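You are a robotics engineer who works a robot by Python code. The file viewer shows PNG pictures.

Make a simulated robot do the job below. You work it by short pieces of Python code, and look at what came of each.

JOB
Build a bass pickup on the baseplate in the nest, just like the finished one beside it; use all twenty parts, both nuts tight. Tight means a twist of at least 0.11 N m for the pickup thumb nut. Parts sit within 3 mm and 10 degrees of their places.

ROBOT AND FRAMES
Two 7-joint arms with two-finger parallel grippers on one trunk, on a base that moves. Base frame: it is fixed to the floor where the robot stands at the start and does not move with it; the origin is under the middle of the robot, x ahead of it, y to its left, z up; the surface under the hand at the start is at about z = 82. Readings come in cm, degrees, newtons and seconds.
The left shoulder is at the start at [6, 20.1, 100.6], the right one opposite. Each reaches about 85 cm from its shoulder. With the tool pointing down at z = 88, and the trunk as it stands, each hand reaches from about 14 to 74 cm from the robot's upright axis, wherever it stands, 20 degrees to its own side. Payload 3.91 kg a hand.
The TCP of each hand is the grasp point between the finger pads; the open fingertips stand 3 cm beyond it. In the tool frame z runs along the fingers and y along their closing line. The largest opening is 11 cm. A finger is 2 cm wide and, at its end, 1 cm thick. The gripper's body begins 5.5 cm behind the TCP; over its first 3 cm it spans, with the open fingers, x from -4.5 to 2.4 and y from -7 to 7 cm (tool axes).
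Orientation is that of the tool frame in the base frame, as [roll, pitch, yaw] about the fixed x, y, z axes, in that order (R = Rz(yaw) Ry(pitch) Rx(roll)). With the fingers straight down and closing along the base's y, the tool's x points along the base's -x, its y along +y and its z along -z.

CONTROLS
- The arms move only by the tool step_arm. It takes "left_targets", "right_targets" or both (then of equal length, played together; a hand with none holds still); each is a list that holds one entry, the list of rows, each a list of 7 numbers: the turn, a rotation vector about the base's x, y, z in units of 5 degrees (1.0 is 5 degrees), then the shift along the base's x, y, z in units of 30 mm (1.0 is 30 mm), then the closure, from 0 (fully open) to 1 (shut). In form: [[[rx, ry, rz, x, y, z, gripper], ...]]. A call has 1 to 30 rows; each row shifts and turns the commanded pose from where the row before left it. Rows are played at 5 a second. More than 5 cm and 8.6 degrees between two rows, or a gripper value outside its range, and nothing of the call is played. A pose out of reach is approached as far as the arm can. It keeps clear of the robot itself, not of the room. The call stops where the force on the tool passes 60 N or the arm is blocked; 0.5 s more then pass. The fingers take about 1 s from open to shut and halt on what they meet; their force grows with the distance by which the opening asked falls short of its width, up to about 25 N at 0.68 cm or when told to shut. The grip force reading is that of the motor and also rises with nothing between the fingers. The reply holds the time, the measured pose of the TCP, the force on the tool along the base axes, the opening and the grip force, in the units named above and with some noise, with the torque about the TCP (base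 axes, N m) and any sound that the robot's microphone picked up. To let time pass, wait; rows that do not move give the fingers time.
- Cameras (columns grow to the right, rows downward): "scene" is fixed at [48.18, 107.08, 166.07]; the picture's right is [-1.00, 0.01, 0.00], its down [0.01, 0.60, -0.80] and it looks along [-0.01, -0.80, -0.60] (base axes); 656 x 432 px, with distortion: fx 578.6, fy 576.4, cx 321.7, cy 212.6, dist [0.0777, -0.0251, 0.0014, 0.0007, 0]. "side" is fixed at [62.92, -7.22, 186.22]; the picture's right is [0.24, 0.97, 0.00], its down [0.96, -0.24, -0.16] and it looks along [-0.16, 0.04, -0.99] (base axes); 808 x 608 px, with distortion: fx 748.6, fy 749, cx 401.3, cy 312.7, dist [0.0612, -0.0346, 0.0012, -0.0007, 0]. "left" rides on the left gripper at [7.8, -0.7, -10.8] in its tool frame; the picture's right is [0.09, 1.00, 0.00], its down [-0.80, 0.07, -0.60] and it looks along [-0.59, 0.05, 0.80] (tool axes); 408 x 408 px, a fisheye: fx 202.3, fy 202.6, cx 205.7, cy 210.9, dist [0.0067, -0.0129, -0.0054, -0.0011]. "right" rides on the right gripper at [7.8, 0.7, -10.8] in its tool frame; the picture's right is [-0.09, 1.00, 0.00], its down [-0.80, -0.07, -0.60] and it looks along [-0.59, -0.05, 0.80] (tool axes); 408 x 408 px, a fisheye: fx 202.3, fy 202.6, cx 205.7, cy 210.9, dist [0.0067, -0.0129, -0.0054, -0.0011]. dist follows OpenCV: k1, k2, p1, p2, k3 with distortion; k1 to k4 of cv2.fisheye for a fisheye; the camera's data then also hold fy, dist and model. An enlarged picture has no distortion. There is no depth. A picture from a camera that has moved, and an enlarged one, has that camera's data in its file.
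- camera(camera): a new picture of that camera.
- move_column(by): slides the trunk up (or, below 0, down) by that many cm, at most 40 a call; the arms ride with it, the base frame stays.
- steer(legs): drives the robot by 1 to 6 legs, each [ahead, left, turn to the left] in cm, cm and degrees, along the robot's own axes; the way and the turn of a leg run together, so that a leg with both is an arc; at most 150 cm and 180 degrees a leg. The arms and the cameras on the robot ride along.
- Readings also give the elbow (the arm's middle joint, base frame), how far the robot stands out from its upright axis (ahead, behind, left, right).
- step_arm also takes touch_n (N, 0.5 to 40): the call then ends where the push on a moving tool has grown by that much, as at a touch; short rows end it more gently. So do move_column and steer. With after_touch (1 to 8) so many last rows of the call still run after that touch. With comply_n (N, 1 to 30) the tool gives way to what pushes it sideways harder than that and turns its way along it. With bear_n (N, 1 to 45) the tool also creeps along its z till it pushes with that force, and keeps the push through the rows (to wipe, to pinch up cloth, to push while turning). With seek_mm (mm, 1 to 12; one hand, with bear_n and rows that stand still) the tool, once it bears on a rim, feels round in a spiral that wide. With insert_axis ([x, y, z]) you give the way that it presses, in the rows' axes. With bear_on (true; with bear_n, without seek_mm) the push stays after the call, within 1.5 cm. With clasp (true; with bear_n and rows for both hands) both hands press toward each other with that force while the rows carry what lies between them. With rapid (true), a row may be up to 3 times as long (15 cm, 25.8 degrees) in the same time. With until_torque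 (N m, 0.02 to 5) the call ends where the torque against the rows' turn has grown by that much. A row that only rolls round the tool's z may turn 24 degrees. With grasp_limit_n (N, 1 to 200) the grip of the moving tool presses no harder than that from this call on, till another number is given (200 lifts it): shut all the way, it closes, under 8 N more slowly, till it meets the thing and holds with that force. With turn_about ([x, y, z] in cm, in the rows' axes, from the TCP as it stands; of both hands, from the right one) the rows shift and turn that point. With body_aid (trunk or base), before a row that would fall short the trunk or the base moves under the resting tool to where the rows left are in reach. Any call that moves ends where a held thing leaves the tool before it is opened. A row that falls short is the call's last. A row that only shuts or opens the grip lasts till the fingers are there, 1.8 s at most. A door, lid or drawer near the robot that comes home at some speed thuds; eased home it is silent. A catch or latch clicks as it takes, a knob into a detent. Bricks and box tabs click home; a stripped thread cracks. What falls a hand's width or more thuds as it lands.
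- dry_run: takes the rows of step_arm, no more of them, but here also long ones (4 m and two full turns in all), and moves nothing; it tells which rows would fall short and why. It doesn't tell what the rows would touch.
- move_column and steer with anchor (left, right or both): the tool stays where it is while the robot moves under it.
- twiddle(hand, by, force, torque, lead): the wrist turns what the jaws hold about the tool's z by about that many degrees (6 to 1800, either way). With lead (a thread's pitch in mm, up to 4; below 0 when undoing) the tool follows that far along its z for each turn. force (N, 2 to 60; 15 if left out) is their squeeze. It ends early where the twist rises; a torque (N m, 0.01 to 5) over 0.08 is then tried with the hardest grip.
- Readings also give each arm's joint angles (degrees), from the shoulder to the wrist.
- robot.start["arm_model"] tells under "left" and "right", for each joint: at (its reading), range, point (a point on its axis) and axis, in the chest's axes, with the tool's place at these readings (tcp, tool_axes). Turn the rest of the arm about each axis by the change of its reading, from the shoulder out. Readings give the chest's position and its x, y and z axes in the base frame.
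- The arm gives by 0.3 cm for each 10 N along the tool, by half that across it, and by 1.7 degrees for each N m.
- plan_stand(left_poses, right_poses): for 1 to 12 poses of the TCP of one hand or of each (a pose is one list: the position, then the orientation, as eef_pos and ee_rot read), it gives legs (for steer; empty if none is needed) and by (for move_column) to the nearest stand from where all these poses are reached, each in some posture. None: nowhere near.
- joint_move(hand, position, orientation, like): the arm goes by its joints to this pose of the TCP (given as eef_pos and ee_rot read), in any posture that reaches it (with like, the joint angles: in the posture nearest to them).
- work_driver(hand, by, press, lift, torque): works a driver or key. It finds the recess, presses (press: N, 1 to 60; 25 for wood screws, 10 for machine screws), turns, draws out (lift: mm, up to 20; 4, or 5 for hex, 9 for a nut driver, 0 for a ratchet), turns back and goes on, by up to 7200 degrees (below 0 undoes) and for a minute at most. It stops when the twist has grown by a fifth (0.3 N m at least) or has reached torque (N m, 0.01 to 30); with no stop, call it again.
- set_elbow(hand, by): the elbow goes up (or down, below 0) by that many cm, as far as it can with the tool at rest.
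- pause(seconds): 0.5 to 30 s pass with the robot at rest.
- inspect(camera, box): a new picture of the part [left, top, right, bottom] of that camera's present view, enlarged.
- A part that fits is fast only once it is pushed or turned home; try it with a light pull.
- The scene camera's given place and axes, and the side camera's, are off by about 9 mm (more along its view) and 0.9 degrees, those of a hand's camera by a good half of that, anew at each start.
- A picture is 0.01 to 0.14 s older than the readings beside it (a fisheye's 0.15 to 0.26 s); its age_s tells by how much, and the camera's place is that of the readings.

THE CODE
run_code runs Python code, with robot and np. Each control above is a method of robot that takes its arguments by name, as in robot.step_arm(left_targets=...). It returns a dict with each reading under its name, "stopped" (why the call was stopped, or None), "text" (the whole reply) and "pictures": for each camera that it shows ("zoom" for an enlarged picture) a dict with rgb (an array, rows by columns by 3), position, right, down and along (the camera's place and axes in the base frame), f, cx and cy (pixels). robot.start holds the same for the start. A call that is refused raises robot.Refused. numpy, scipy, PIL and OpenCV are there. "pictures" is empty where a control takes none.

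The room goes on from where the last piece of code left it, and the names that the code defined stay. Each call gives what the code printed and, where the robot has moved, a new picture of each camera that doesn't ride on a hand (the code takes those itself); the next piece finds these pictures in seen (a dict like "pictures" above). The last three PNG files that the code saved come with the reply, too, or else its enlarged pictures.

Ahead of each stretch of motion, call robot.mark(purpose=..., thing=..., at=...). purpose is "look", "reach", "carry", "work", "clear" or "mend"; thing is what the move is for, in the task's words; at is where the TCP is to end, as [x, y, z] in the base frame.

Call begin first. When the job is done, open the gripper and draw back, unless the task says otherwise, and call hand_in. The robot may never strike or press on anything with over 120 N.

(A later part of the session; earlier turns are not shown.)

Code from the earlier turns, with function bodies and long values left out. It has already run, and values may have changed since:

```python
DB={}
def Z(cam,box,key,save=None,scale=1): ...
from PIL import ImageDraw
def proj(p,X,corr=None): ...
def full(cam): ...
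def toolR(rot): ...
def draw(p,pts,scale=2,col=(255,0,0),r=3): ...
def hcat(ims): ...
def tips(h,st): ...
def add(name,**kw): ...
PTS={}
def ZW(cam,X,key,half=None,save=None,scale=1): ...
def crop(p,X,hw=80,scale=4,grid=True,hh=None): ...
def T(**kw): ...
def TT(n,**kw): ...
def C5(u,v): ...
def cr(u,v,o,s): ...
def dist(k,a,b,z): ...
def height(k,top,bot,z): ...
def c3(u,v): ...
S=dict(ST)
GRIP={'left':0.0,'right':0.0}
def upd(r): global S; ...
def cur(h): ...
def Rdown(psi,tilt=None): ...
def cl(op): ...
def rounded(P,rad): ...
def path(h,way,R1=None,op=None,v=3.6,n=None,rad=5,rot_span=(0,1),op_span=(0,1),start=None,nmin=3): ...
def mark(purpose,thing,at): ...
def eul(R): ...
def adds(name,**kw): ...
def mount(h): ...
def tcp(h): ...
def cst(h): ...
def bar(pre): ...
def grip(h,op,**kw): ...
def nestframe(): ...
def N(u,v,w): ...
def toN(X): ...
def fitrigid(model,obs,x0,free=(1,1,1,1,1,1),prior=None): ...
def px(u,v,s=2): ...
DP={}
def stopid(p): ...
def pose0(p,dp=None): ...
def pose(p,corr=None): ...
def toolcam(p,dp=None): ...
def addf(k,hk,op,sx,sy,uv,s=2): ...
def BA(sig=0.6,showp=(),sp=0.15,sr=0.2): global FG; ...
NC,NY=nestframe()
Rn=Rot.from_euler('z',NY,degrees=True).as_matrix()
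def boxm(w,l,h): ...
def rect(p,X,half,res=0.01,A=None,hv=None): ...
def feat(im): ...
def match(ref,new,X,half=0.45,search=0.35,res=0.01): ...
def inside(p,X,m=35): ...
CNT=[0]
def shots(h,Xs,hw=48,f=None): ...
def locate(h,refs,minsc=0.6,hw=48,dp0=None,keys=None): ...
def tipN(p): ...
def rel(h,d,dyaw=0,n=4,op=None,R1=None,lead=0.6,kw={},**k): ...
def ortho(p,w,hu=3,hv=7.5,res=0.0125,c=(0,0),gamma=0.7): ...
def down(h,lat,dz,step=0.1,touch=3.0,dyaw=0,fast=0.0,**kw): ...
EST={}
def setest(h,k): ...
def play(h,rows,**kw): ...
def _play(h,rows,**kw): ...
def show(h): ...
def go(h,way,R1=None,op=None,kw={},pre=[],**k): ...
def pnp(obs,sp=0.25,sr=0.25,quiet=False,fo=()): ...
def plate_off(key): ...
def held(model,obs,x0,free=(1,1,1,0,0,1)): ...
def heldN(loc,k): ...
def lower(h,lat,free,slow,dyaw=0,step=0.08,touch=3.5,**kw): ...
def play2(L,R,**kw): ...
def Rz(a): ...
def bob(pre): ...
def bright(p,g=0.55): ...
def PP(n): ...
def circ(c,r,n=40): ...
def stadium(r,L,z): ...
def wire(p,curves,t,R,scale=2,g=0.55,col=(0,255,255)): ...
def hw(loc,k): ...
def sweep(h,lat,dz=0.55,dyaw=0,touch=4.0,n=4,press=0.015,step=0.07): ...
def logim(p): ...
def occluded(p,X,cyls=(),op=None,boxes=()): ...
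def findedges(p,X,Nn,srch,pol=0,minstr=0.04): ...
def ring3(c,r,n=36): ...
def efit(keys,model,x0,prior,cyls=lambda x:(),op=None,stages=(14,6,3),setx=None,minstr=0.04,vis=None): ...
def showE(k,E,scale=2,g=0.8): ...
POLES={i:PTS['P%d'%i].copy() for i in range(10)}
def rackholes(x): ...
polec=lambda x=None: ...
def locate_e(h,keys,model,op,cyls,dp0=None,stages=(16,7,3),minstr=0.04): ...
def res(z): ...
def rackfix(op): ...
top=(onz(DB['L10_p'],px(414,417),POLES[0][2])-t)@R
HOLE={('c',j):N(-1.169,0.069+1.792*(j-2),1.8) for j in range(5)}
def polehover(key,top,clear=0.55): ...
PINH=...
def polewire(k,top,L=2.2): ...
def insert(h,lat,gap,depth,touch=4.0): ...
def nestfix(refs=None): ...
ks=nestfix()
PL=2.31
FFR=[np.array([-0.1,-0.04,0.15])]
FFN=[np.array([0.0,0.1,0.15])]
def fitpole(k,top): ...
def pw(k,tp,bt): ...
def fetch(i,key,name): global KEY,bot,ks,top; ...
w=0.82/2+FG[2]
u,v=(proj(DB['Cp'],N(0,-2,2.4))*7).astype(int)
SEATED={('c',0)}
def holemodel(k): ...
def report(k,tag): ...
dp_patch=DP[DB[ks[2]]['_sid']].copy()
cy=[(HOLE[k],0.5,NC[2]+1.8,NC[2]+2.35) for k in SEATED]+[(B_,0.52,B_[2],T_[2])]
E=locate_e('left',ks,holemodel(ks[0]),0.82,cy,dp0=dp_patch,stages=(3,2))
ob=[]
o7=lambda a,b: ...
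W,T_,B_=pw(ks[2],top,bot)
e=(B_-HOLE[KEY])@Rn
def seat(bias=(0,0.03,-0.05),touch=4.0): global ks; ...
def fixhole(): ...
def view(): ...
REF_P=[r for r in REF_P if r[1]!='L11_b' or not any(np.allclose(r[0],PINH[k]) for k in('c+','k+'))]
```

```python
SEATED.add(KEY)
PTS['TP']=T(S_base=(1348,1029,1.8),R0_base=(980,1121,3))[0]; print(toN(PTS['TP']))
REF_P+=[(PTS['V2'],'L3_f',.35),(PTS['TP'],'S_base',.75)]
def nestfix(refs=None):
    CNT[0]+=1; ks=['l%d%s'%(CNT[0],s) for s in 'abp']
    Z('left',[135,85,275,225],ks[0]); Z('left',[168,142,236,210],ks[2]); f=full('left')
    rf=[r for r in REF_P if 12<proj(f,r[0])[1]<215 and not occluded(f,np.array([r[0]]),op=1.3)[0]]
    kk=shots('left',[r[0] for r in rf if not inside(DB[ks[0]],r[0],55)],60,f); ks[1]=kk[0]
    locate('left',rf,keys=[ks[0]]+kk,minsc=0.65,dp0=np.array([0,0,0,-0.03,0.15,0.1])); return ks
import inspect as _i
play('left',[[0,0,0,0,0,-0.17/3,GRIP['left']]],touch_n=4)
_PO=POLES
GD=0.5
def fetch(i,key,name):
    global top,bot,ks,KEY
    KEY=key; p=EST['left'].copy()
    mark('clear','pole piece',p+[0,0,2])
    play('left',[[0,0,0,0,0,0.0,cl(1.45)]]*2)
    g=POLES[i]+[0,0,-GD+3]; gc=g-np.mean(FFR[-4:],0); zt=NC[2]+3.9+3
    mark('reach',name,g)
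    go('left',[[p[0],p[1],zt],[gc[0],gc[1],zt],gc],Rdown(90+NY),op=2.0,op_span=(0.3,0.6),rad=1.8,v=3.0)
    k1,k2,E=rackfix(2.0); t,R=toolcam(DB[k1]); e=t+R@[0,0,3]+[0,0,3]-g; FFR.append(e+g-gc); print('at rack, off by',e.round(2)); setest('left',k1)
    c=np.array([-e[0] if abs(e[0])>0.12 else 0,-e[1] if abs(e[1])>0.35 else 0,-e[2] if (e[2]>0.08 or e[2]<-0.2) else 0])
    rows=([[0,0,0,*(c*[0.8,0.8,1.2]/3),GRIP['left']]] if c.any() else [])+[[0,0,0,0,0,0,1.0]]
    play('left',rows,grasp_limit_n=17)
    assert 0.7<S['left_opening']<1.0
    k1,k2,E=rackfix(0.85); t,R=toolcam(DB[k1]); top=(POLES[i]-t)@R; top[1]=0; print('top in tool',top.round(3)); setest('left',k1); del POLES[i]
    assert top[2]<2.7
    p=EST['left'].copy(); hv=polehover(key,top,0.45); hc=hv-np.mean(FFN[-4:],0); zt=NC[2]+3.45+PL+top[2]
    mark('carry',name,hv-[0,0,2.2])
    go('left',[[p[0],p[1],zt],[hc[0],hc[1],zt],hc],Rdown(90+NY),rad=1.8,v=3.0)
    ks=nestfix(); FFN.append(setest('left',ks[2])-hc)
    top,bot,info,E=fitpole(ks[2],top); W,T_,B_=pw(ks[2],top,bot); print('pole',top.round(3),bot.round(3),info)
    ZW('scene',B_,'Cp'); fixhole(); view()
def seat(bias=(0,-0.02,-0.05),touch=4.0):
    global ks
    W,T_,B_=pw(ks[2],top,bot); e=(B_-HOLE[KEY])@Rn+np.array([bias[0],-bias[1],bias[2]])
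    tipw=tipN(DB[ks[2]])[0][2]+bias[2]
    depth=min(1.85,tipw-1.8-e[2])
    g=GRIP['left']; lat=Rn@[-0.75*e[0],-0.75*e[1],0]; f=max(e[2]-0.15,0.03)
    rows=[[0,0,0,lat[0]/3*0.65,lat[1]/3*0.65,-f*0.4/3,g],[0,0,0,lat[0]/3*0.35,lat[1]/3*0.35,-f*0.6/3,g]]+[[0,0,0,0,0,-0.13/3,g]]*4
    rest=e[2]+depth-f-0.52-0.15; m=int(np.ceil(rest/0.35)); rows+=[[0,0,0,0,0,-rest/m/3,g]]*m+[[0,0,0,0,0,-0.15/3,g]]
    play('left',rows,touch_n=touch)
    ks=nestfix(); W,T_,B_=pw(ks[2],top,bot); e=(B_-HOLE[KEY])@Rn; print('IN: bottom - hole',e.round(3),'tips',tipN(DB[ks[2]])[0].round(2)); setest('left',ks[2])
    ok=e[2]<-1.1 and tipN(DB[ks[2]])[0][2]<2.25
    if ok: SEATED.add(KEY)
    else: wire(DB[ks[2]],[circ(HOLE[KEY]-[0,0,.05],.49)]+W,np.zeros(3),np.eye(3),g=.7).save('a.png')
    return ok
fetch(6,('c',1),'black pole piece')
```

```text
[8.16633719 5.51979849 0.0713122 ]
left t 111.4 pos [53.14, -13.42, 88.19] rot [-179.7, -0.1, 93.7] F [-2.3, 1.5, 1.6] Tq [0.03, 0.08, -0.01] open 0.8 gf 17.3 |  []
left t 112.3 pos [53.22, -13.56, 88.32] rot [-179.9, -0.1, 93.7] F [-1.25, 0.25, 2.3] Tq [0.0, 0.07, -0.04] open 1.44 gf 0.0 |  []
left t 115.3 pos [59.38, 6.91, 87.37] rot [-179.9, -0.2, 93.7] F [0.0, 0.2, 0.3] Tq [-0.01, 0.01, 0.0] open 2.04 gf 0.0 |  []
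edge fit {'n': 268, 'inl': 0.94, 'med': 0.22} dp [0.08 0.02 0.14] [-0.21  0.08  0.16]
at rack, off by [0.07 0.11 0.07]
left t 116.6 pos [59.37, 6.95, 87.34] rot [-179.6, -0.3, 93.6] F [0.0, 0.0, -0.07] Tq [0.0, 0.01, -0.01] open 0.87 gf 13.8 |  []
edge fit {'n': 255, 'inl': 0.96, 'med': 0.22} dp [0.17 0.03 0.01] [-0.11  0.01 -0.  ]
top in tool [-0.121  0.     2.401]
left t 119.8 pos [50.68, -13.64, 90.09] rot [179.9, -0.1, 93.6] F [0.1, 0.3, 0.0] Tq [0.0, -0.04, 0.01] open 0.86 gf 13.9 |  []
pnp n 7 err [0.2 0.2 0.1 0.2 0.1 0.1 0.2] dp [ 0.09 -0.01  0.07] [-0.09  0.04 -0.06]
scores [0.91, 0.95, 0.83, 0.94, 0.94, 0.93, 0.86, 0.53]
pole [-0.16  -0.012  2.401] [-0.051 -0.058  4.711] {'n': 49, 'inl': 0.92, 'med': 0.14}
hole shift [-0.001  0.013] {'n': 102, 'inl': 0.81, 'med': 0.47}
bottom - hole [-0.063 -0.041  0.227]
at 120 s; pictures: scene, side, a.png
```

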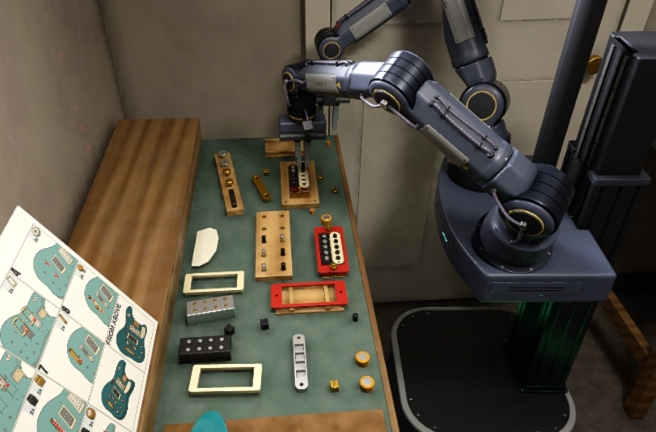

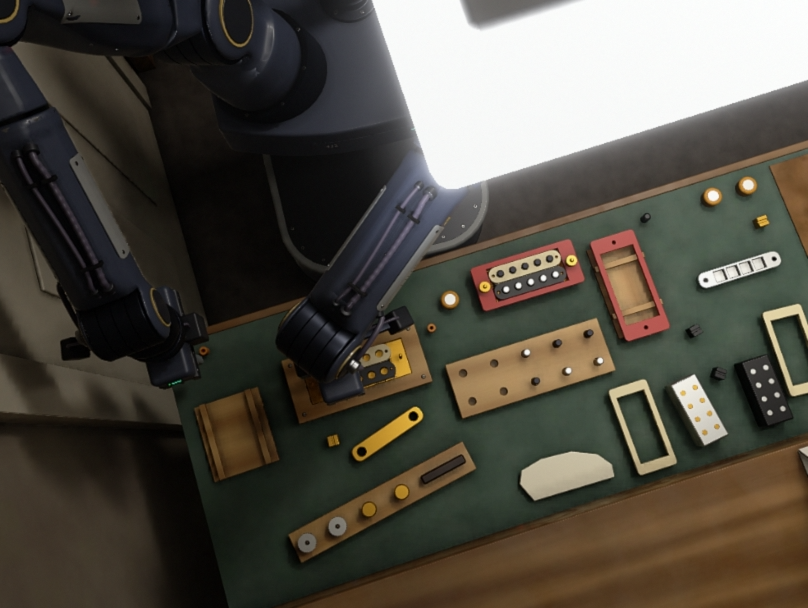

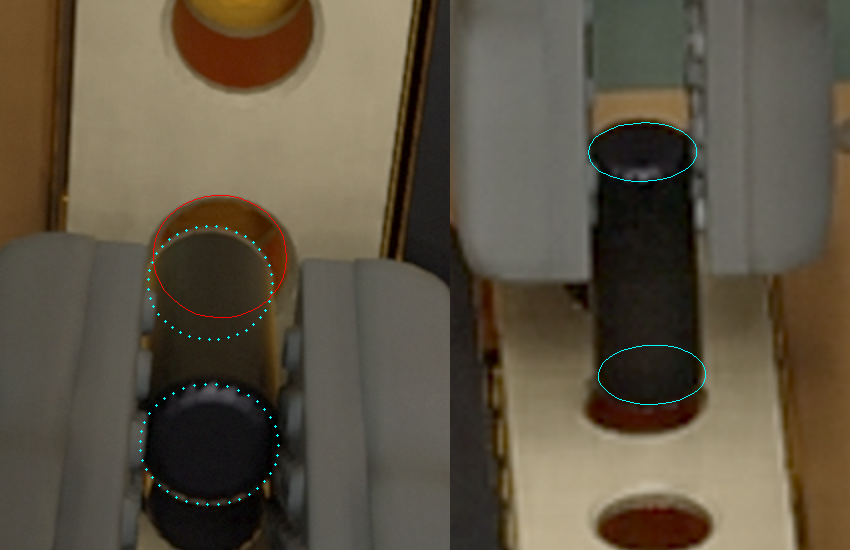

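```python
if seat(bias=(0,0,-0.04)): fetch(2,('k',2),'silver pole piece')
```

```text
left t 122.2 pos [50.68, -13.6, 88.27] rot [179.9, 0.0, 93.6] F [0.2, 0.0, 1.2] Tq [0.01, 0.0, -0.01] open 0.86 gf 13.7 |  []
pnp n 6 err [0.1 0.1 0.2 0.1 0.1 0.2] dp [ 0.06 -0.01  0.08] [-0.08  0.16  0.03]
scores [0.95, 0.97, 0.88, 0.9, 0.95, 0.96, 0.58]
IN: bottom - hole [-0.052  0.018 -1.565] tips [-1.17 -1.63  1.95]
left t 123.2 pos [50.67, -13.6, 88.27] rot [179.9, -0.1, 93.6] F [-0.21, -0.41, 1.98] Tq [0.0, 0.0, 0.01] open 1.42 gf 0.2 |  []
left t 126.9 pos [54.94, 10.96, 87.38] rot [179.9, -0.1, 93.6] F [-0.1, -1.0, -0.8] Tq [0.01, 0.02, 0.01] open 2.02 gf 0.1 |  []
edge fit {'n': 237, 'inl': 0.98, 'med': 0.18} dp [0.16 0.48 0.07] [ 0.01 -0.04  0.22]
at rack, off by [ 0.11 -0.12 -0.13]
left t 127.9 pos [54.89, 10.9, 87.39] rot [-179.9, -0.2, 93.7] F [0.16, 0.2, 0.65] Tq [0.02, 0.0, 0.0] open 0.8 gf 15.4 |  []
edge fit {'n': 212, 'inl': 0.99, 'med': 0.17} dp [0.11 0.24 0.09] [-0.1  -0.09  0.05]
top in tool [0.213 0.    2.401]
left t 131.3 pos [52.93, -11.99, 90.33] rot [-179.9, -0.2, 93.7] F [-0.9, -0.4, -1.3] Tq [0.04, 0.0, 0.0] open 0.8 gf 15.9 |  []
pnp n 8 err [0.3 0.1 0.1 0.4 0.3 0.3 0.2 0.1] dp [ 0.05 -0.01  0.02] [-0.11  0.12  0.12]
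scores [0.89, 0.96, 0.85, 0.88, 0.94, 0.95, 0.84, 0.76]
pole [ 0.213 -0.068  2.401] [ 0.227 -0.052  4.711] {'n': 40, 'inl': 0.88, 'med': 0.27}
hole shift [0.077 0.02 ] {'n': 118, 'inl': 0.99, 'med': 0.24}
bottom - hole [-0.047  0.071  0.369]
at 131 s; pictures: scene, side, a.png
```

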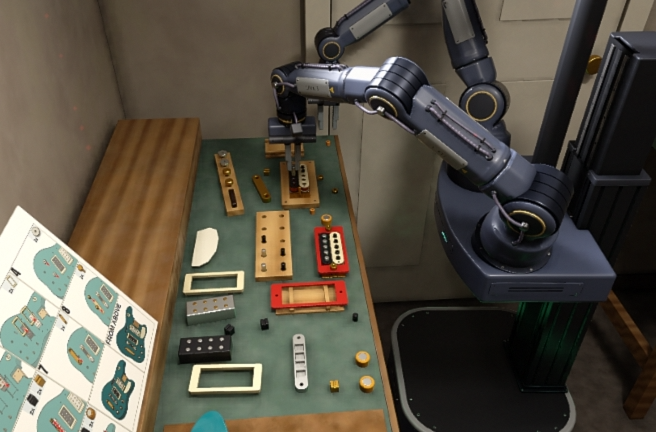

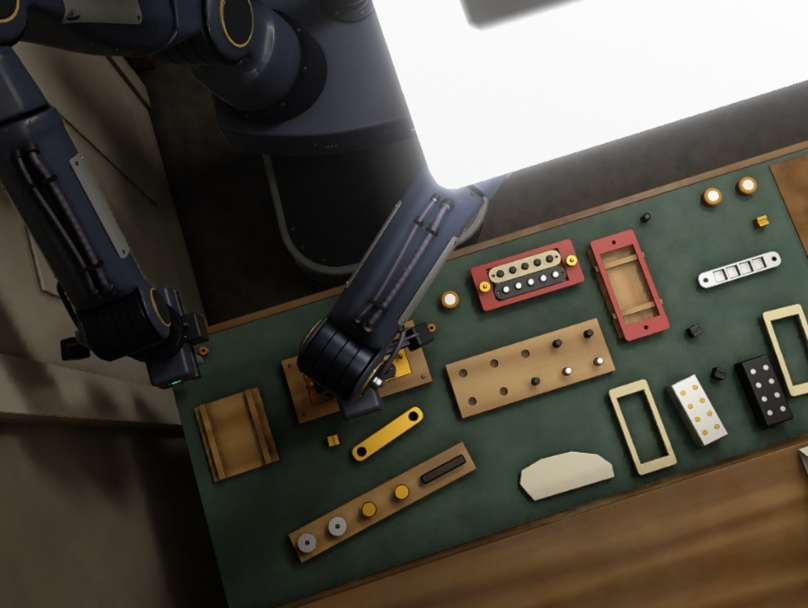

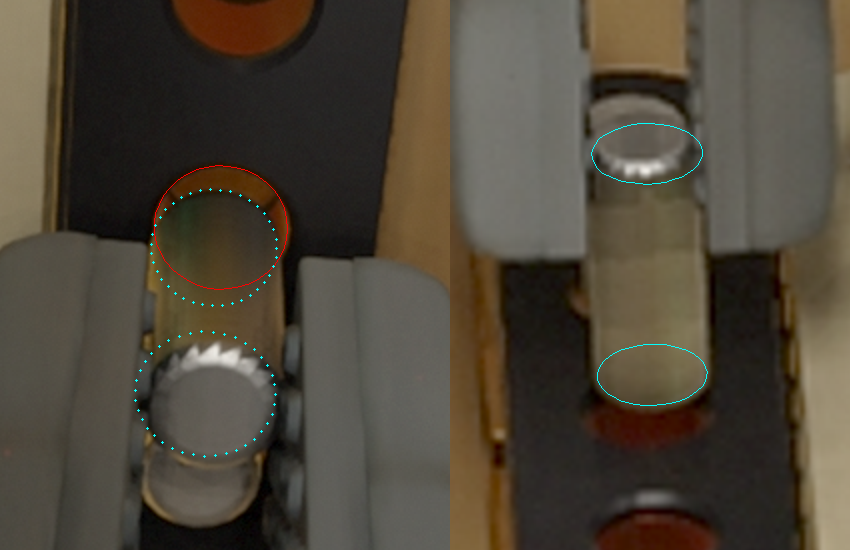

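```python
if seat(bias=(0.02,0,-0.04)): fetch(7,('c',2),'black pole piece')
```

```text
left t 133.8 pos [52.84, -11.99, 88.24] rot [180.0, -0.1, 93.7] F [0.2, -1.6, 3.3] Tq [-0.06, 0.0, 0.03] open 0.8 gf 16.0 |  []
pnp n 7 err [0.2 0.3 0.2 0.2 0.1 0.2 0.2] dp [0.13 0.   0.01] [-0.05  0.01  0.16]
scores [0.9, 0.94, 0.9, 0.88, 0.96, 0.91, 0.91, 0.58]
IN: bottom - hole [-0.076 -0.035 -1.624] tips [ 1.25 -0.24  1.89]
left t 134.6 pos [52.97, -11.94, 88.18] rot [180.0, -0.1, 93.7] F [0.54, -1.08, 2.5] Tq [-0.04, -0.01, 0.02] open 1.38 gf 0.1 |  []
left t 137.9 pos [58.77, 11.19, 87.22] rot [-179.9, -0.2, 93.7] F [-0.3, 0.0, -0.7] Tq [0.01, 0.0, 0.01] open 1.99 gf 0.0 |  []
edge fit {'n': 257, 'inl': 0.95, 'med': 0.27} dp [-0.02  0.11  0.04] [ 0.05 -0.06  0.12]
at rack, off by [-0.05 -0.01 -0.16]
left t 139.4 pos [58.76, 11.18, 87.25] rot [-179.9, -0.3, 93.7] F [0.14, 0.01, -0.04] Tq [-0.02, 0.02, 0.0] open 0.84 gf 14.3 |  []
edge fit {'n': 235, 'inl': 0.94, 'med': 0.25} dp [-0.07  0.06  0.  ] [ 0.    0.17 -0.02]
top in tool [0.031 0.    2.317]
left t 143.5 pos [50.36, -11.92, 90.1] rot [-179.9, -0.3, 93.7] F [0.1, 0.3, -0.1] Tq [-0.02, -0.01, 0.01] open 0.84 gf 13.7 |  []
pnp n 7 err [0.  0.3 0.2 0.2 0.  0.1 0.1] dp [ 0.1  -0.   -0.01] [0.02 0.08 0.02]
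scores [0.97, 0.93, 0.94, 0.89, 0.98, 0.88, 0.94, 0.51]
pole [-0.024 -0.017  2.317] [0.09  0.017 4.627] {'n': 42, 'inl': 0.93, 'med': 0.18}
hole shift [-0.025  0.006] {'n': 108, 'inl': 0.83, 'med': 0.42}
bottom - hole [-0.023  0.02   0.42 ]
at 143 s; pictures: scene, side, a.png
```

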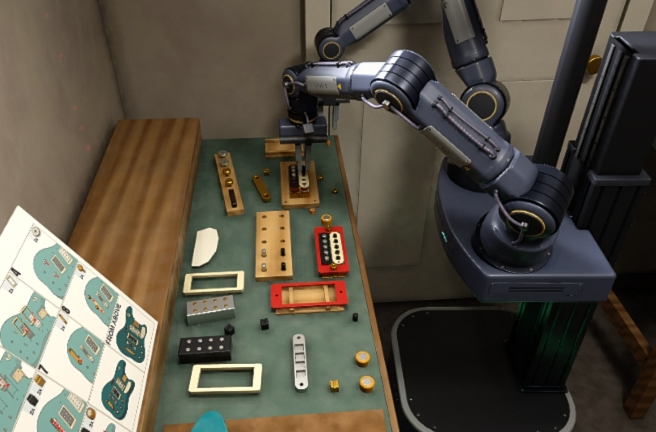

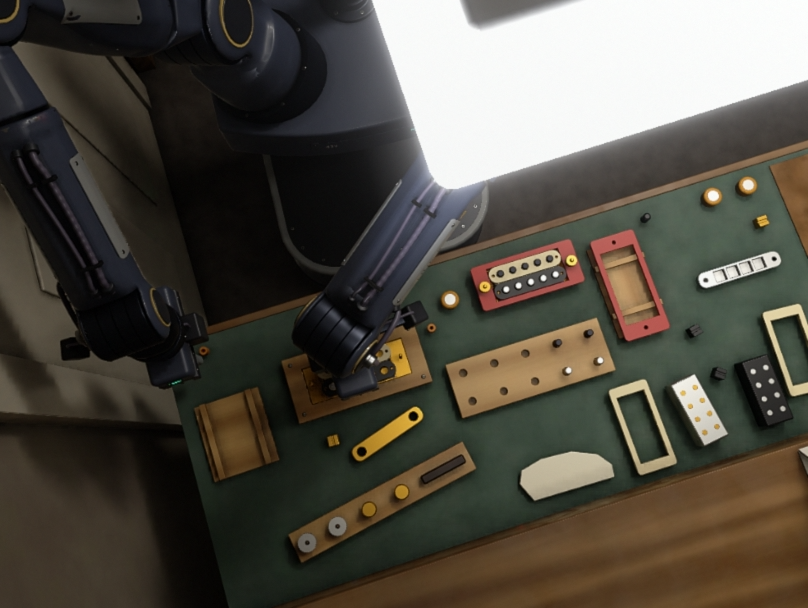

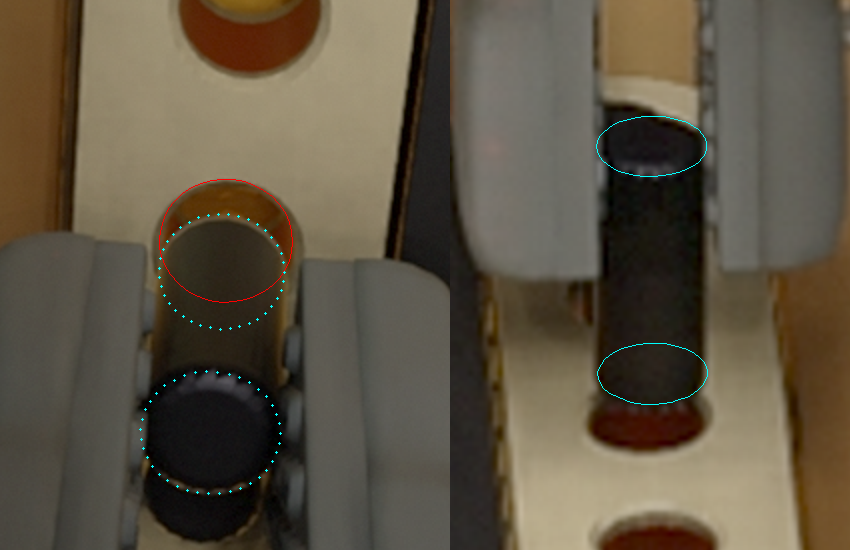

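```python
if seat(bias=(0,0,-0.11)): fetch(3,('c',3),'black pole piece')
```

```text
left t 145.2 pos [50.56, -11.69, 89.96] rot [-179.9, -0.3, 93.7] F [-0.2, -0.7, -0.3] Tq [0.01, -0.01, -0.02] open 0.84 gf 14.1 | stopped in row 6 (left hand): the force on the tool changed by as much as w []
pnp n 7 err [0.  0.3 0.2 0.3 0.1 0.1 0.2] dp [ 0.14 -0.01  0.04] [-0.02  0.15 -0.  ]
scores [0.97, 0.92, 0.92, 0.88, 0.98, 0.9, 0.94, 0.5]
IN: bottom - hole [0.149 0.268 0.067] tips [-1.06  0.26  3.49]
at 145 s; pictures: scene, side, a.png
```

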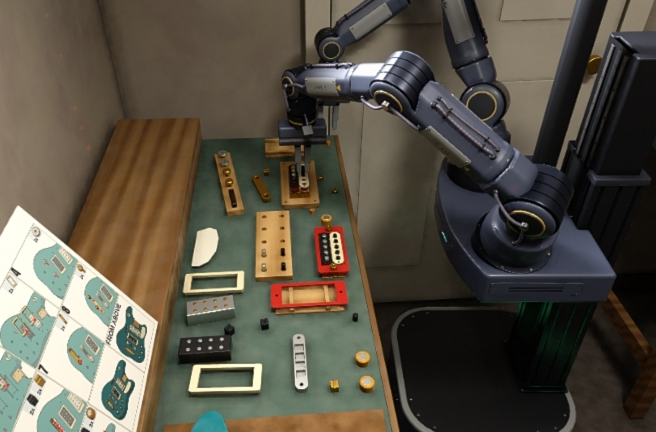

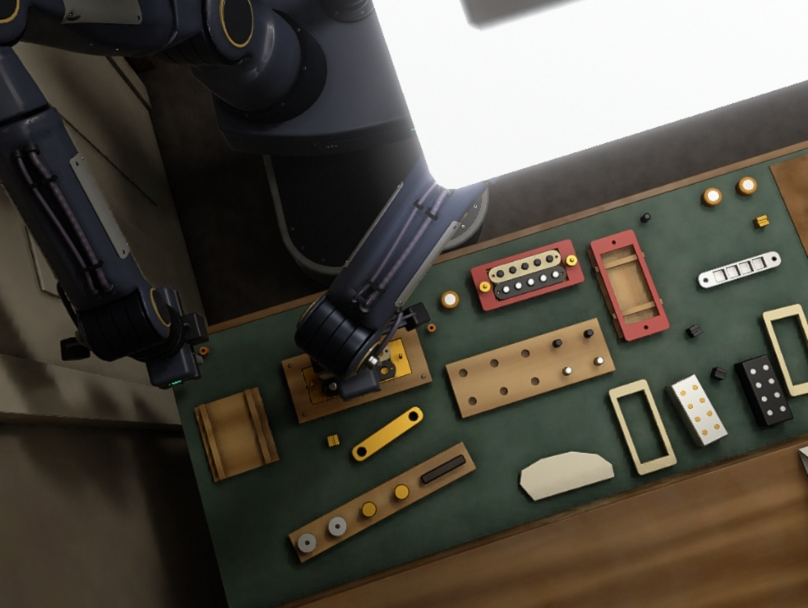

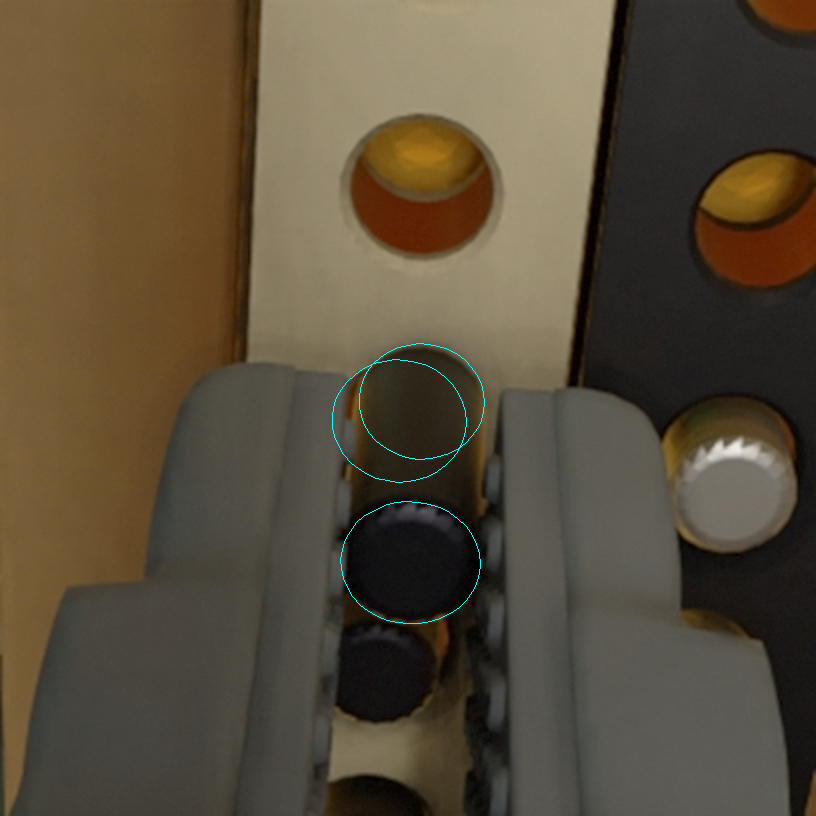

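```python
def reseat(k=0.8):
    global ks
    W,T_,B_=pw(ks[2],top,bot); e=(B_-HOLE[KEY])@Rn; tipw=tipN(DB[ks[2]])[0][2]
    g=GRIP['left']; lat=Rn@[-k*e[0],-k*e[1],0]
    mark('mend','pole piece',EST['left']+lat-[0,0,tipw-1.9])
    rows=[[0,0,0,lat[0]/3*0.3,lat[1]/3*0.3,0.12/3,g],[0,0,0,lat[0]/3*0.4,lat[1]/3*0.4,0,g],[0,0,0,lat[0]/3*0.3,lat[1]/3*0.3,-0.04/3,g]]+[[0,0,0,0,0,-0.12/3,g]]*4
    rest=tipw-1.8-0.1+0.08-0.48-0.15; m=int(np.ceil(rest/0.35)); rows+=[[0,0,0,0,0,-rest/m/3,g]]*m+[[0,0,0,0,0,-0.15/3,g]]
    play('left',rows,touch_n=4)
    ks=nestfix(); W,T_,B_=pw(ks[2],top,bot); e=(B_-HOLE[KEY])@Rn; print('IN: bottom - hole',e.round(3),'tips',tipN(DB[ks[2]])[0].round(2)); setest('left',ks[2])
    ok=e[2]<-1.1 and tipN(DB[ks[2]])[0][2]<2.3
    if ok: SEATED.add(KEY)
    else: wire(DB[ks[2]],[circ(HOLE[KEY]-[0,0,.05],.49)]+W,np.zeros(3),np.eye(3),g=.7).save('a.png')
    return ok
print(np.round(FFN,2).tolist(),np.round(FFR,2).tolist())
if reseat(): fetch(3,('c',3),'black pole piece')
```

```text
[[0.0, 0.1, 0.15], [0.07, 0.05, 0.01], [-0.07, -0.12, 0.0], [-0.0, -0.08, -0.17], [0.08, 0.07, -0.08], [-0.04, -0.06, -0.09]] [[-0.1, -0.04, 0.15], [-0.07, -0.08, 0.25], [-0.05, 0.07, 0.02], [-0.01, 0.09, 0.21], [0.05, -0.11, 0.03], [-0.07, -0.02, -0.03]]
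left t 147.8 pos [50.41, -11.96, 88.4] rot [-179.9, -0.3, 93.7] F [-1.0, -1.7, 0.4] Tq [-0.04, 0.03, 0.0] open 0.84 gf 14.1 |  []
pnp n 7 err [0.1 0.2 0.1 0.1 0.2 0.2 0.2] dp [0.04 0.   0.06] [-0.06  0.1   0.15]
scores [0.91, 0.94, 0.85, 0.87, 0.93, 0.92, 0.86, 0.52]
IN: bottom - hole [ 0.116  0.034 -1.354] tips [-1.09  0.03  2.07]
left t 148.8 pos [50.51, -11.94, 88.32] rot [-179.8, -0.3, 93.7] F [0.0, -0.3, 0.12] Tq [-0.02, -0.04, 0.02] open 1.44 gf 0.0 |  []
left t 152.3 pos [54.56, 15.51, 87.4] rot [-179.7, -0.2, 93.7] F [0.9, -0.1, 1.0] Tq [0.01, -0.01, -0.02] open 2.03 gf 0.1 |  []
edge fit {'n': 193, 'inl': 0.99, 'med': 0.16} dp [-0.02 -0.02  0.01] [-0.01  0.03  0.12]
at rack, off by [-0.03 -0.12 -0.05]
left t 154.1 pos [54.52, 15.49, 87.45] rot [179.8, -0.4, 93.6] F [0.14, 0.53, 0.51] Tq [0.12, -0.03, 0.01] open 0.82 gf 16.5 |  []
edge fit {'n': 160, 'inl': 0.98, 'med': 0.16} dp [ 0.01 -0.02 -0.04] [-0.1   0.05  0.07]
top in tool [0.07  0.    2.472]
left t 158.3 pos [50.42, -10.13, 90.48] rot [179.9, 0.2, 93.7] F [-0.6, 1.3, 0.0] Tq [0.01, -0.01, 0.0] open 0.82 gf 16.4 |  []
pnp n 7 err [0.2 0.1 0.3 0.2 0.2 0.2 0.1] dp [0.1  0.01 0.  ] [-0.08  0.04 -0.23]
scores [0.94, 0.96, 0.91, 0.81, 0.97, 0.94, 0.95, 0.62]
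pole [-0.01  -0.014  2.472] [ 0.126 -0.017  4.782] {'n': 43, 'inl': 0.86, 'med': 0.18}
hole shift [ 0.061 -0.02 ] {'n': 108, 'inl': 0.81, 'med': 0.46}
bottom - hole [-0.075  0.07   0.323]
at 158 s; pictures: scene, side, a.png
```

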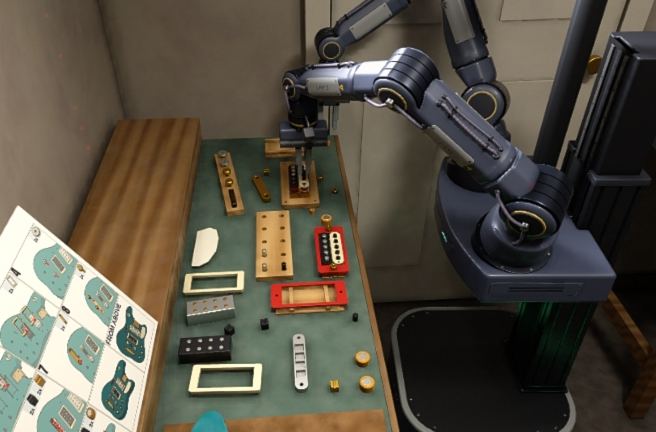

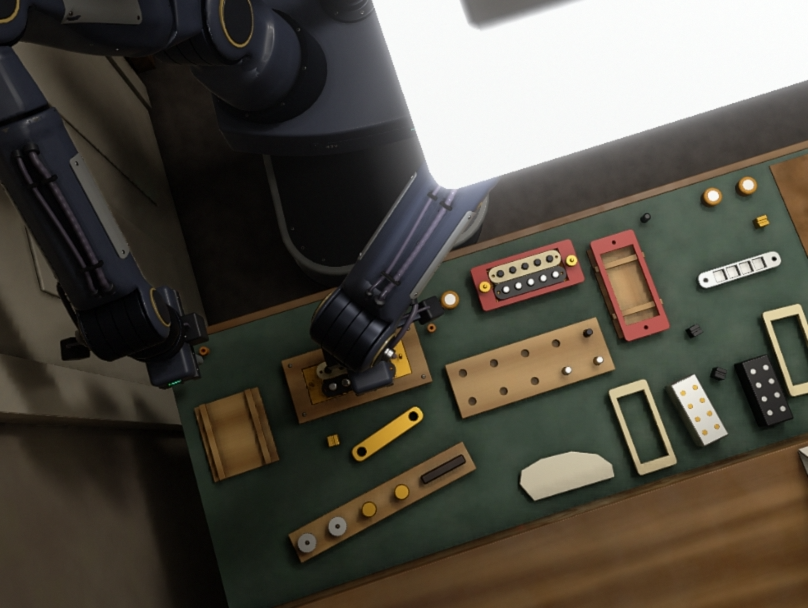

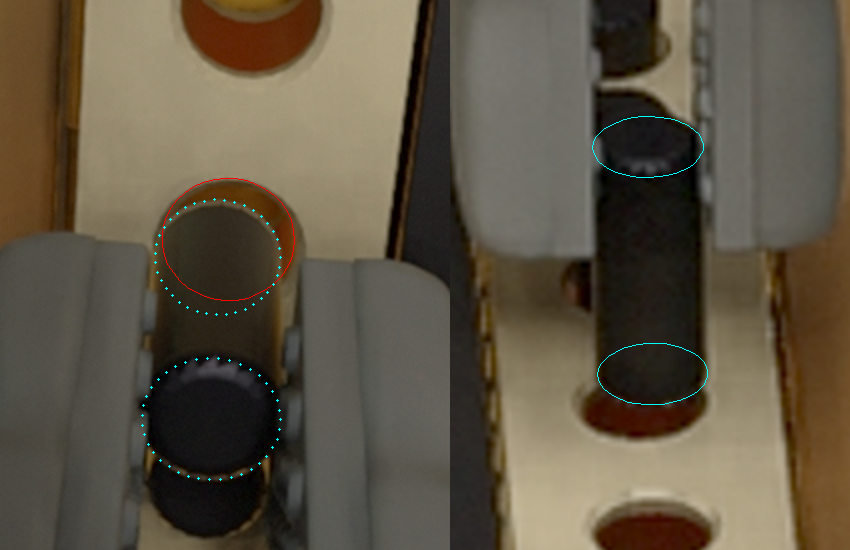

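```python
if seat(bias=(0,0,-0.08)): fetch(8,('k',3),'silver pole piece')
```

```text
left t 160.8 pos [50.36, -10.02, 88.44] rot [179.9, 0.2, 93.7] F [0.6, -0.5, 0.7] Tq [-0.06, 0.02, 0.0] open 0.82 gf 16.6 |  []
pnp n 7 err [0.1 0.2 0.2 0.3 0.3 0.3 0.1] dp [ 0.23 -0.01  0.03] [-0.13  0.19  0.09]
scores [0.94, 0.96, 0.89, 0.84, 0.97, 0.95, 0.94, 0.56]
IN: bottom - hole [-0.002  0.088 -1.414] tips [-1.12  1.83  2.17]
left t 161.6 pos [50.36, -10.0, 88.46] rot [-180.0, 0.1, 93.7] F [0.24, -0.23, -0.13] Tq [0.01, 0.0, 0.01] open 1.42 gf 0.2 |  []
left t 165.1 pos [58.26, 15.96, 87.13] rot [-179.8, 0.0, 93.7] F [0.3, 0.2, 0.3] Tq [0.0, -0.05, 0.0] open 2.02 gf 0.1 |  []
edge fit {'n': 204, 'inl': 0.94, 'med': 0.24} dp [ 0.   -0.01 -0.4 ] [0.05 0.09 0.26]
at rack, off by [-0.15  0.07 -0.07]
left t 166.4 pos [58.54, 16.1, 87.39] rot [179.8, -0.1, 93.7] F [0.4, -0.3, 2.7] Tq [0.04, -0.01, 0.02] open 0.81 gf 16.4 |  []
edge fit {'n': 189, 'inl': 0.91, 'med': 0.22} dp [-0.08  0.11 -0.35] [-0.06  0.08  0.01]
top in tool [-0.171  0.     2.378]
left t 169.9 pos [52.88, -9.98, 90.11] rot [179.9, -0.1, 93.7] F [-0.6, 0.6, 0.2] Tq [0.01, -0.01, 0.01] open 0.81 gf 16.5 |  []
pnp n 8 err [0.2 0.1 0.2 0.2 0.2 0.2 0.1 0.2] dp [ 0.14 -0.06  0.13] [0.11 0.16 0.16]
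scores [0.91, 0.92, 0.93, 0.88, 0.97, 0.94, 0.93, 0.75]
pole [-0.143 -0.021  2.378] [-0.153 -0.018  4.688] {'n': 41, 'inl': 0.73, 'med': 0.48}
hole shift [-0.004  0.002] {'n': 112, 'inl': 0.96, 'med': 0.26}
bottom - hole [ 0.076 -0.061  0.503]
at 170 s; pictures: scene, side, a.png
```

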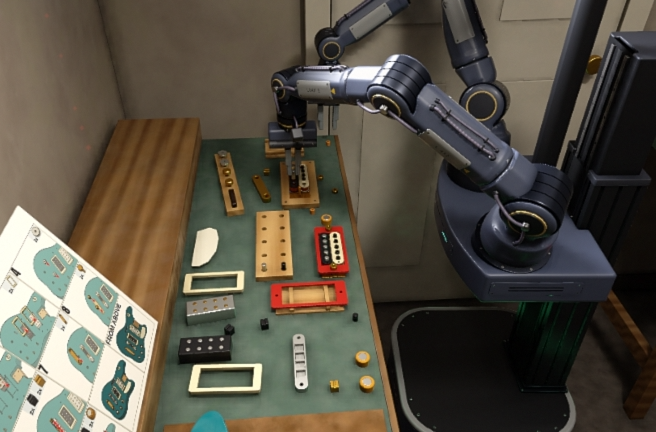

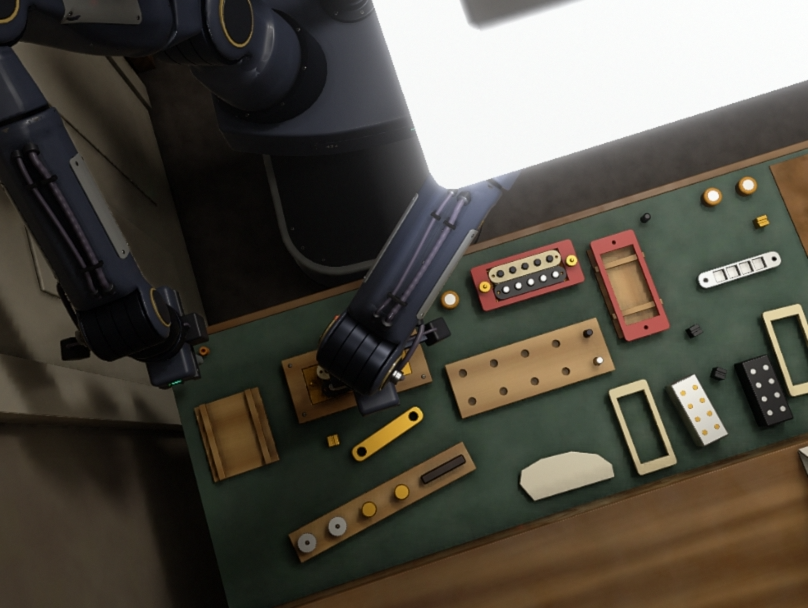

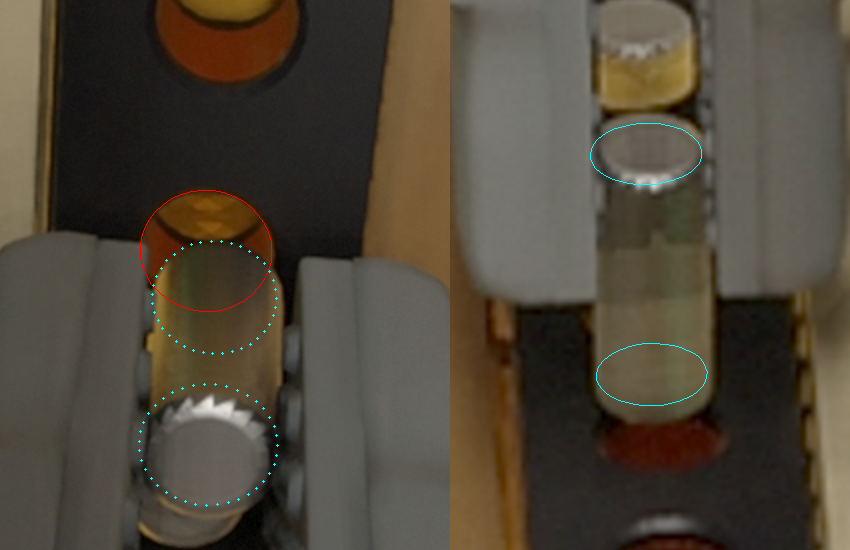

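```python
if seat(bias=(0,0.02,-0.14)): fetch(4,('c',4),'black pole piece')
```

```text
left t 172.5 pos [52.85, -9.9, 88.23] rot [179.9, -0.1, 93.7] F [-2.1, 0.6, 1.7] Tq [0.01, 0.11, -0.02] open 0.81 gf 16.5 |  []
pnp n 8 err [0.1 0.1 0.1 0.4 0.3 0.2 0.1 0.2] dp [ 0.21 -0.09  0.04] [-0.08  0.02 -0.05]
scores [0.9, 0.93, 0.92, 0.86, 0.98, 0.94, 0.94, 0.69]
IN: bottom - hole [-0.03  -0.064 -1.584] tips [1.26 1.9  1.9 ]
left t 173.2 pos [52.9, -9.97, 88.22] rot [-179.9, -0.1, 93.7] F [-0.95, 0.44, 2.43] Tq [-0.01, 0.05, -0.03] open 1.41 gf 0.2 |  []
left t 177.4 pos [54.36, 19.95, 87.31] rot [-179.9, -0.2, 93.7] F [-0.5, -0.2, -0.3] Tq [-0.02, -0.02, -0.02] open 2.03 gf 0.1 |  []
edge fit {'n': 108, 'inl': 0.99, 'med': 0.2} dp [-0.05 -0.01 -0.24] [0.   0.06 0.06]
at rack, off by [ 0.07 -0.14 -0.02]
left t 178.8 pos [54.38, 19.82, 87.32] rot [-179.8, -0.2, 93.6] F [-0.14, -0.01, -0.23] Tq [0.03, 0.03, 0.01] open 0.81 gf 16.9 |  []
edge fit {'n': 74, 'inl': 0.95, 'med': 0.26} dp [-0.05 -0.02 -0.01] [-0.03 -0.04  0.01]
top in tool [0.241 0.    2.417]
left t 182.6 pos [50.38, -8.26, 90.68] rot [179.9, 0.1, 93.7] F [-0.1, 0.7, -0.4] Tq [0.01, 0.02, 0.0] open 0.81 gf 16.8 |  []
pnp n 6 err [0.1 0.2 0.3 0.5 0.3 0.1] dp [ 0.06 -0.    0.08] [-0.06  0.05  0.11]
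scores [0.9, 0.93, 0.9, 0.83, 0.86, 0.91, 0.59]
pole [ 0.21  -0.007  2.417] [ 0.272 -0.042  4.727] {'n': 46, 'inl': 0.89, 'med': 0.26}
hole shift [-0.016 -0.009] {'n': 48, 'inl': 0.88, 'med': 0.5}
bottom - hole [0.029 0.314 0.833]
at 183 s; pictures: scene, side, a.png
```

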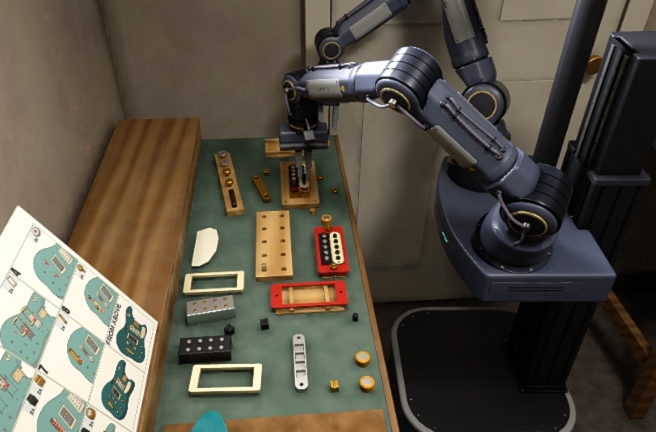

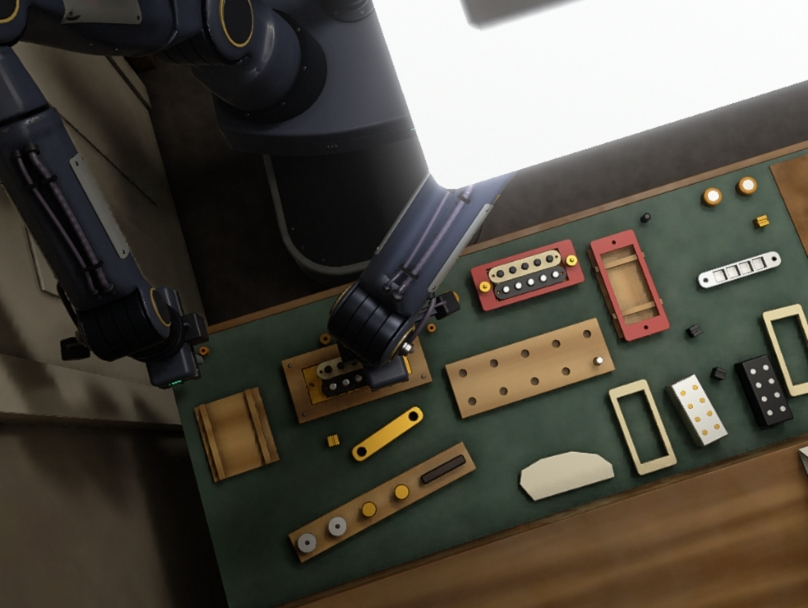

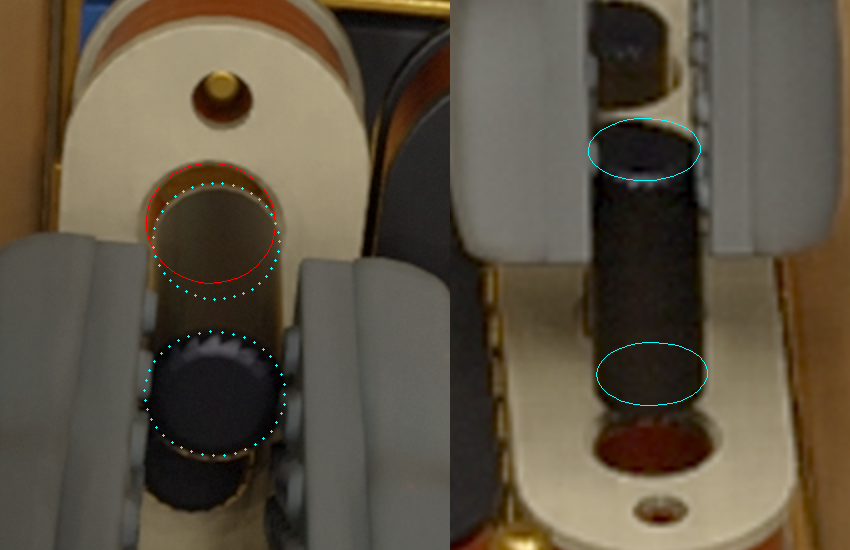

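```python
if seat(bias=(0,0.01,-0.11)): fetch(9,('k',4),'silver pole piece')
```

```text
left t 185.4 pos [50.25, -8.56, 88.22] rot [179.9, 0.1, 93.7] F [-0.4, -0.6, -0.1] Tq [-0.01, 0.01, -0.02] open 0.81 gf 16.8 | stopped in row 11 (left hand): the force on the tool changed by as much as  []
pnp n 6 err [0.2 0.1 0.4 0.6 0.4 0.1] dp [ 0.09 -0.01  0.08] [-0.07  0.13  0.07]
scores [0.89, 0.92, 0.87, 0.83, 0.88, 0.93, 0.5]
IN: bottom - hole [ 0.018  0.075 -1.67 ] tips [-1.09  3.46  1.86]
left t 186.4 pos [50.25, -8.55, 88.24] rot [179.9, 0.0, 93.7] F [0.0, 0.05, -0.03] Tq [0.02, 0.0, -0.01] open 1.46 gf 0.0 |  []
left t 190.1 pos [58.29, 20.63, 87.69] rot [180.0, 0.0, 93.7] F [-0.4, 0.2, -0.1] Tq [-0.01, 0.0, 0.0] open 2.02 gf 0.0 |  []
edge fit {'n': 117, 'inl': 0.88, 'med': 0.28} dp [ 0.02 -0.   -0.27] [-0.08  0.03  0.32]
at rack, off by [0.01 0.25 0.34]
left t 191.4 pos [58.29, 20.54, 87.27] rot [-179.9, 0.0, 93.7] F [-0.1, 0.2, -1.1] Tq [-0.03, -0.02, 0.0] open 0.81 gf 15.9 |  []
edge fit {'n': 90, 'inl': 0.92, 'med': 0.22} dp [ 0.06 -0.02 -0.33] [ 0.08 -0.03 -0.03]
top in tool [-0.159  0.     2.297]
left t 195.3 pos [52.84, -7.96, 90.07] rot [-179.9, -0.1, 93.7] F [0.2, -0.7, -0.9] Tq [0.0, 0.0, 0.01] open 0.81 gf 15.1 |  []
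pnp n 8 err [0.6 0.  0.3 0.3 0.9 0.6 0.2 0.3] dp [ 0.12 -0.02  0.08] [ 0.02  0.2  -0.07]
scores [0.72, 0.88, 0.91, 0.85, 0.81, 0.84, 0.76, 0.69]
pole [-0.157 -0.022  2.297] [-0.157  0.009  4.607] {'n': 42, 'inl': 0.74, 'med': 0.32}
hole shift [-0.089 -0.023] {'n': 10, 'inl': 1.0, 'med': 0.21}
bottom - hole [0.153 0.032 0.262]
at 195 s; pictures: scene, side, a.png
```

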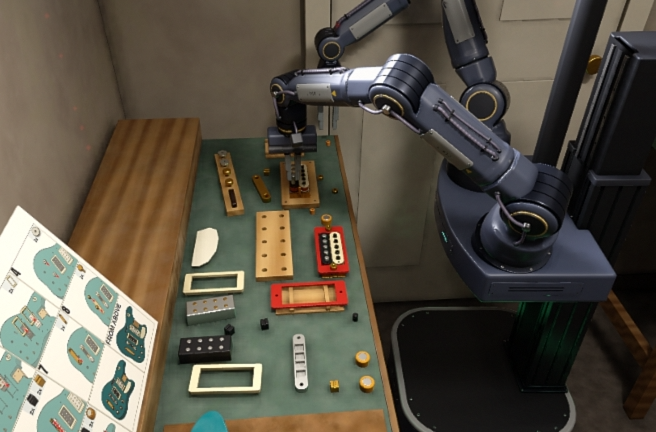

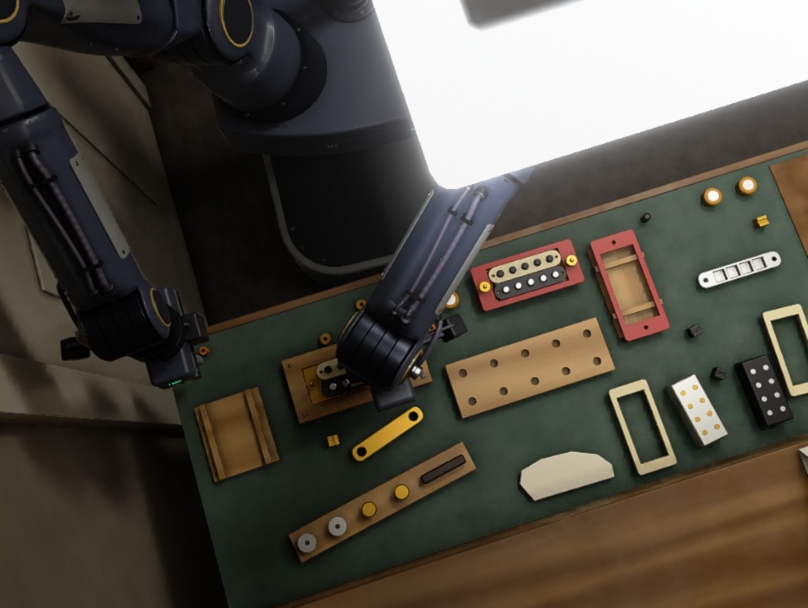

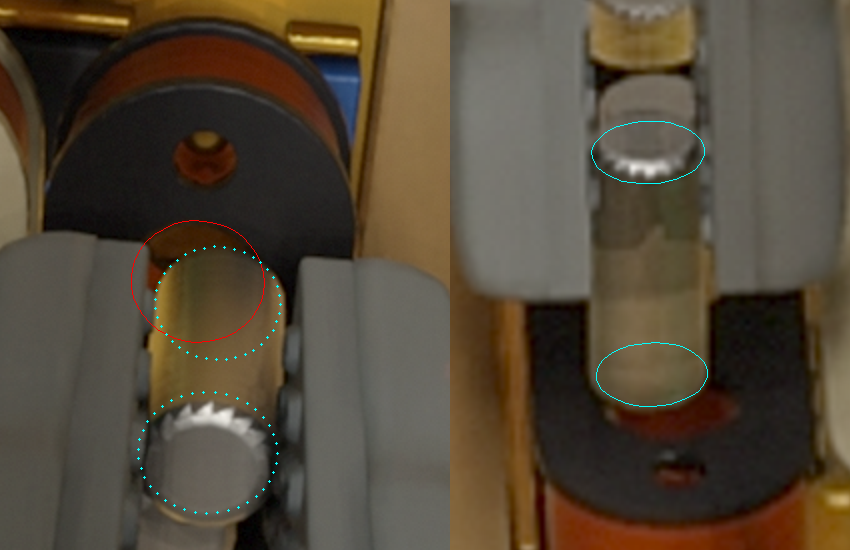

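```python
print(seat(bias=(0.03,0,-0.08)))
```

```text
left t 197.9 pos [52.48, -8.02, 88.3] rot [180.0, -0.1, 93.8] F [2.0, 1.2, -0.5] Tq [0.0, -0.03, 0.0] open 0.81 gf 14.7 |  []
pnp n 7 err [0.2 0.1 0.5 0.5 0.6 0.1 0.2] dp [ 0.01 -0.02  0.11] [0.   0.06 0.22]
scores [0.88, 0.88, 0.91, 0.81, 0.84, 0.92, 0.65]
IN: bottom - hole [-0.085 -0.027 -1.313] tips [1.18 3.73 2.09]
True
at 198 s; pictures: scene, side, 575_zoom.png, 576_zoom.png, 577_zoom.png
```

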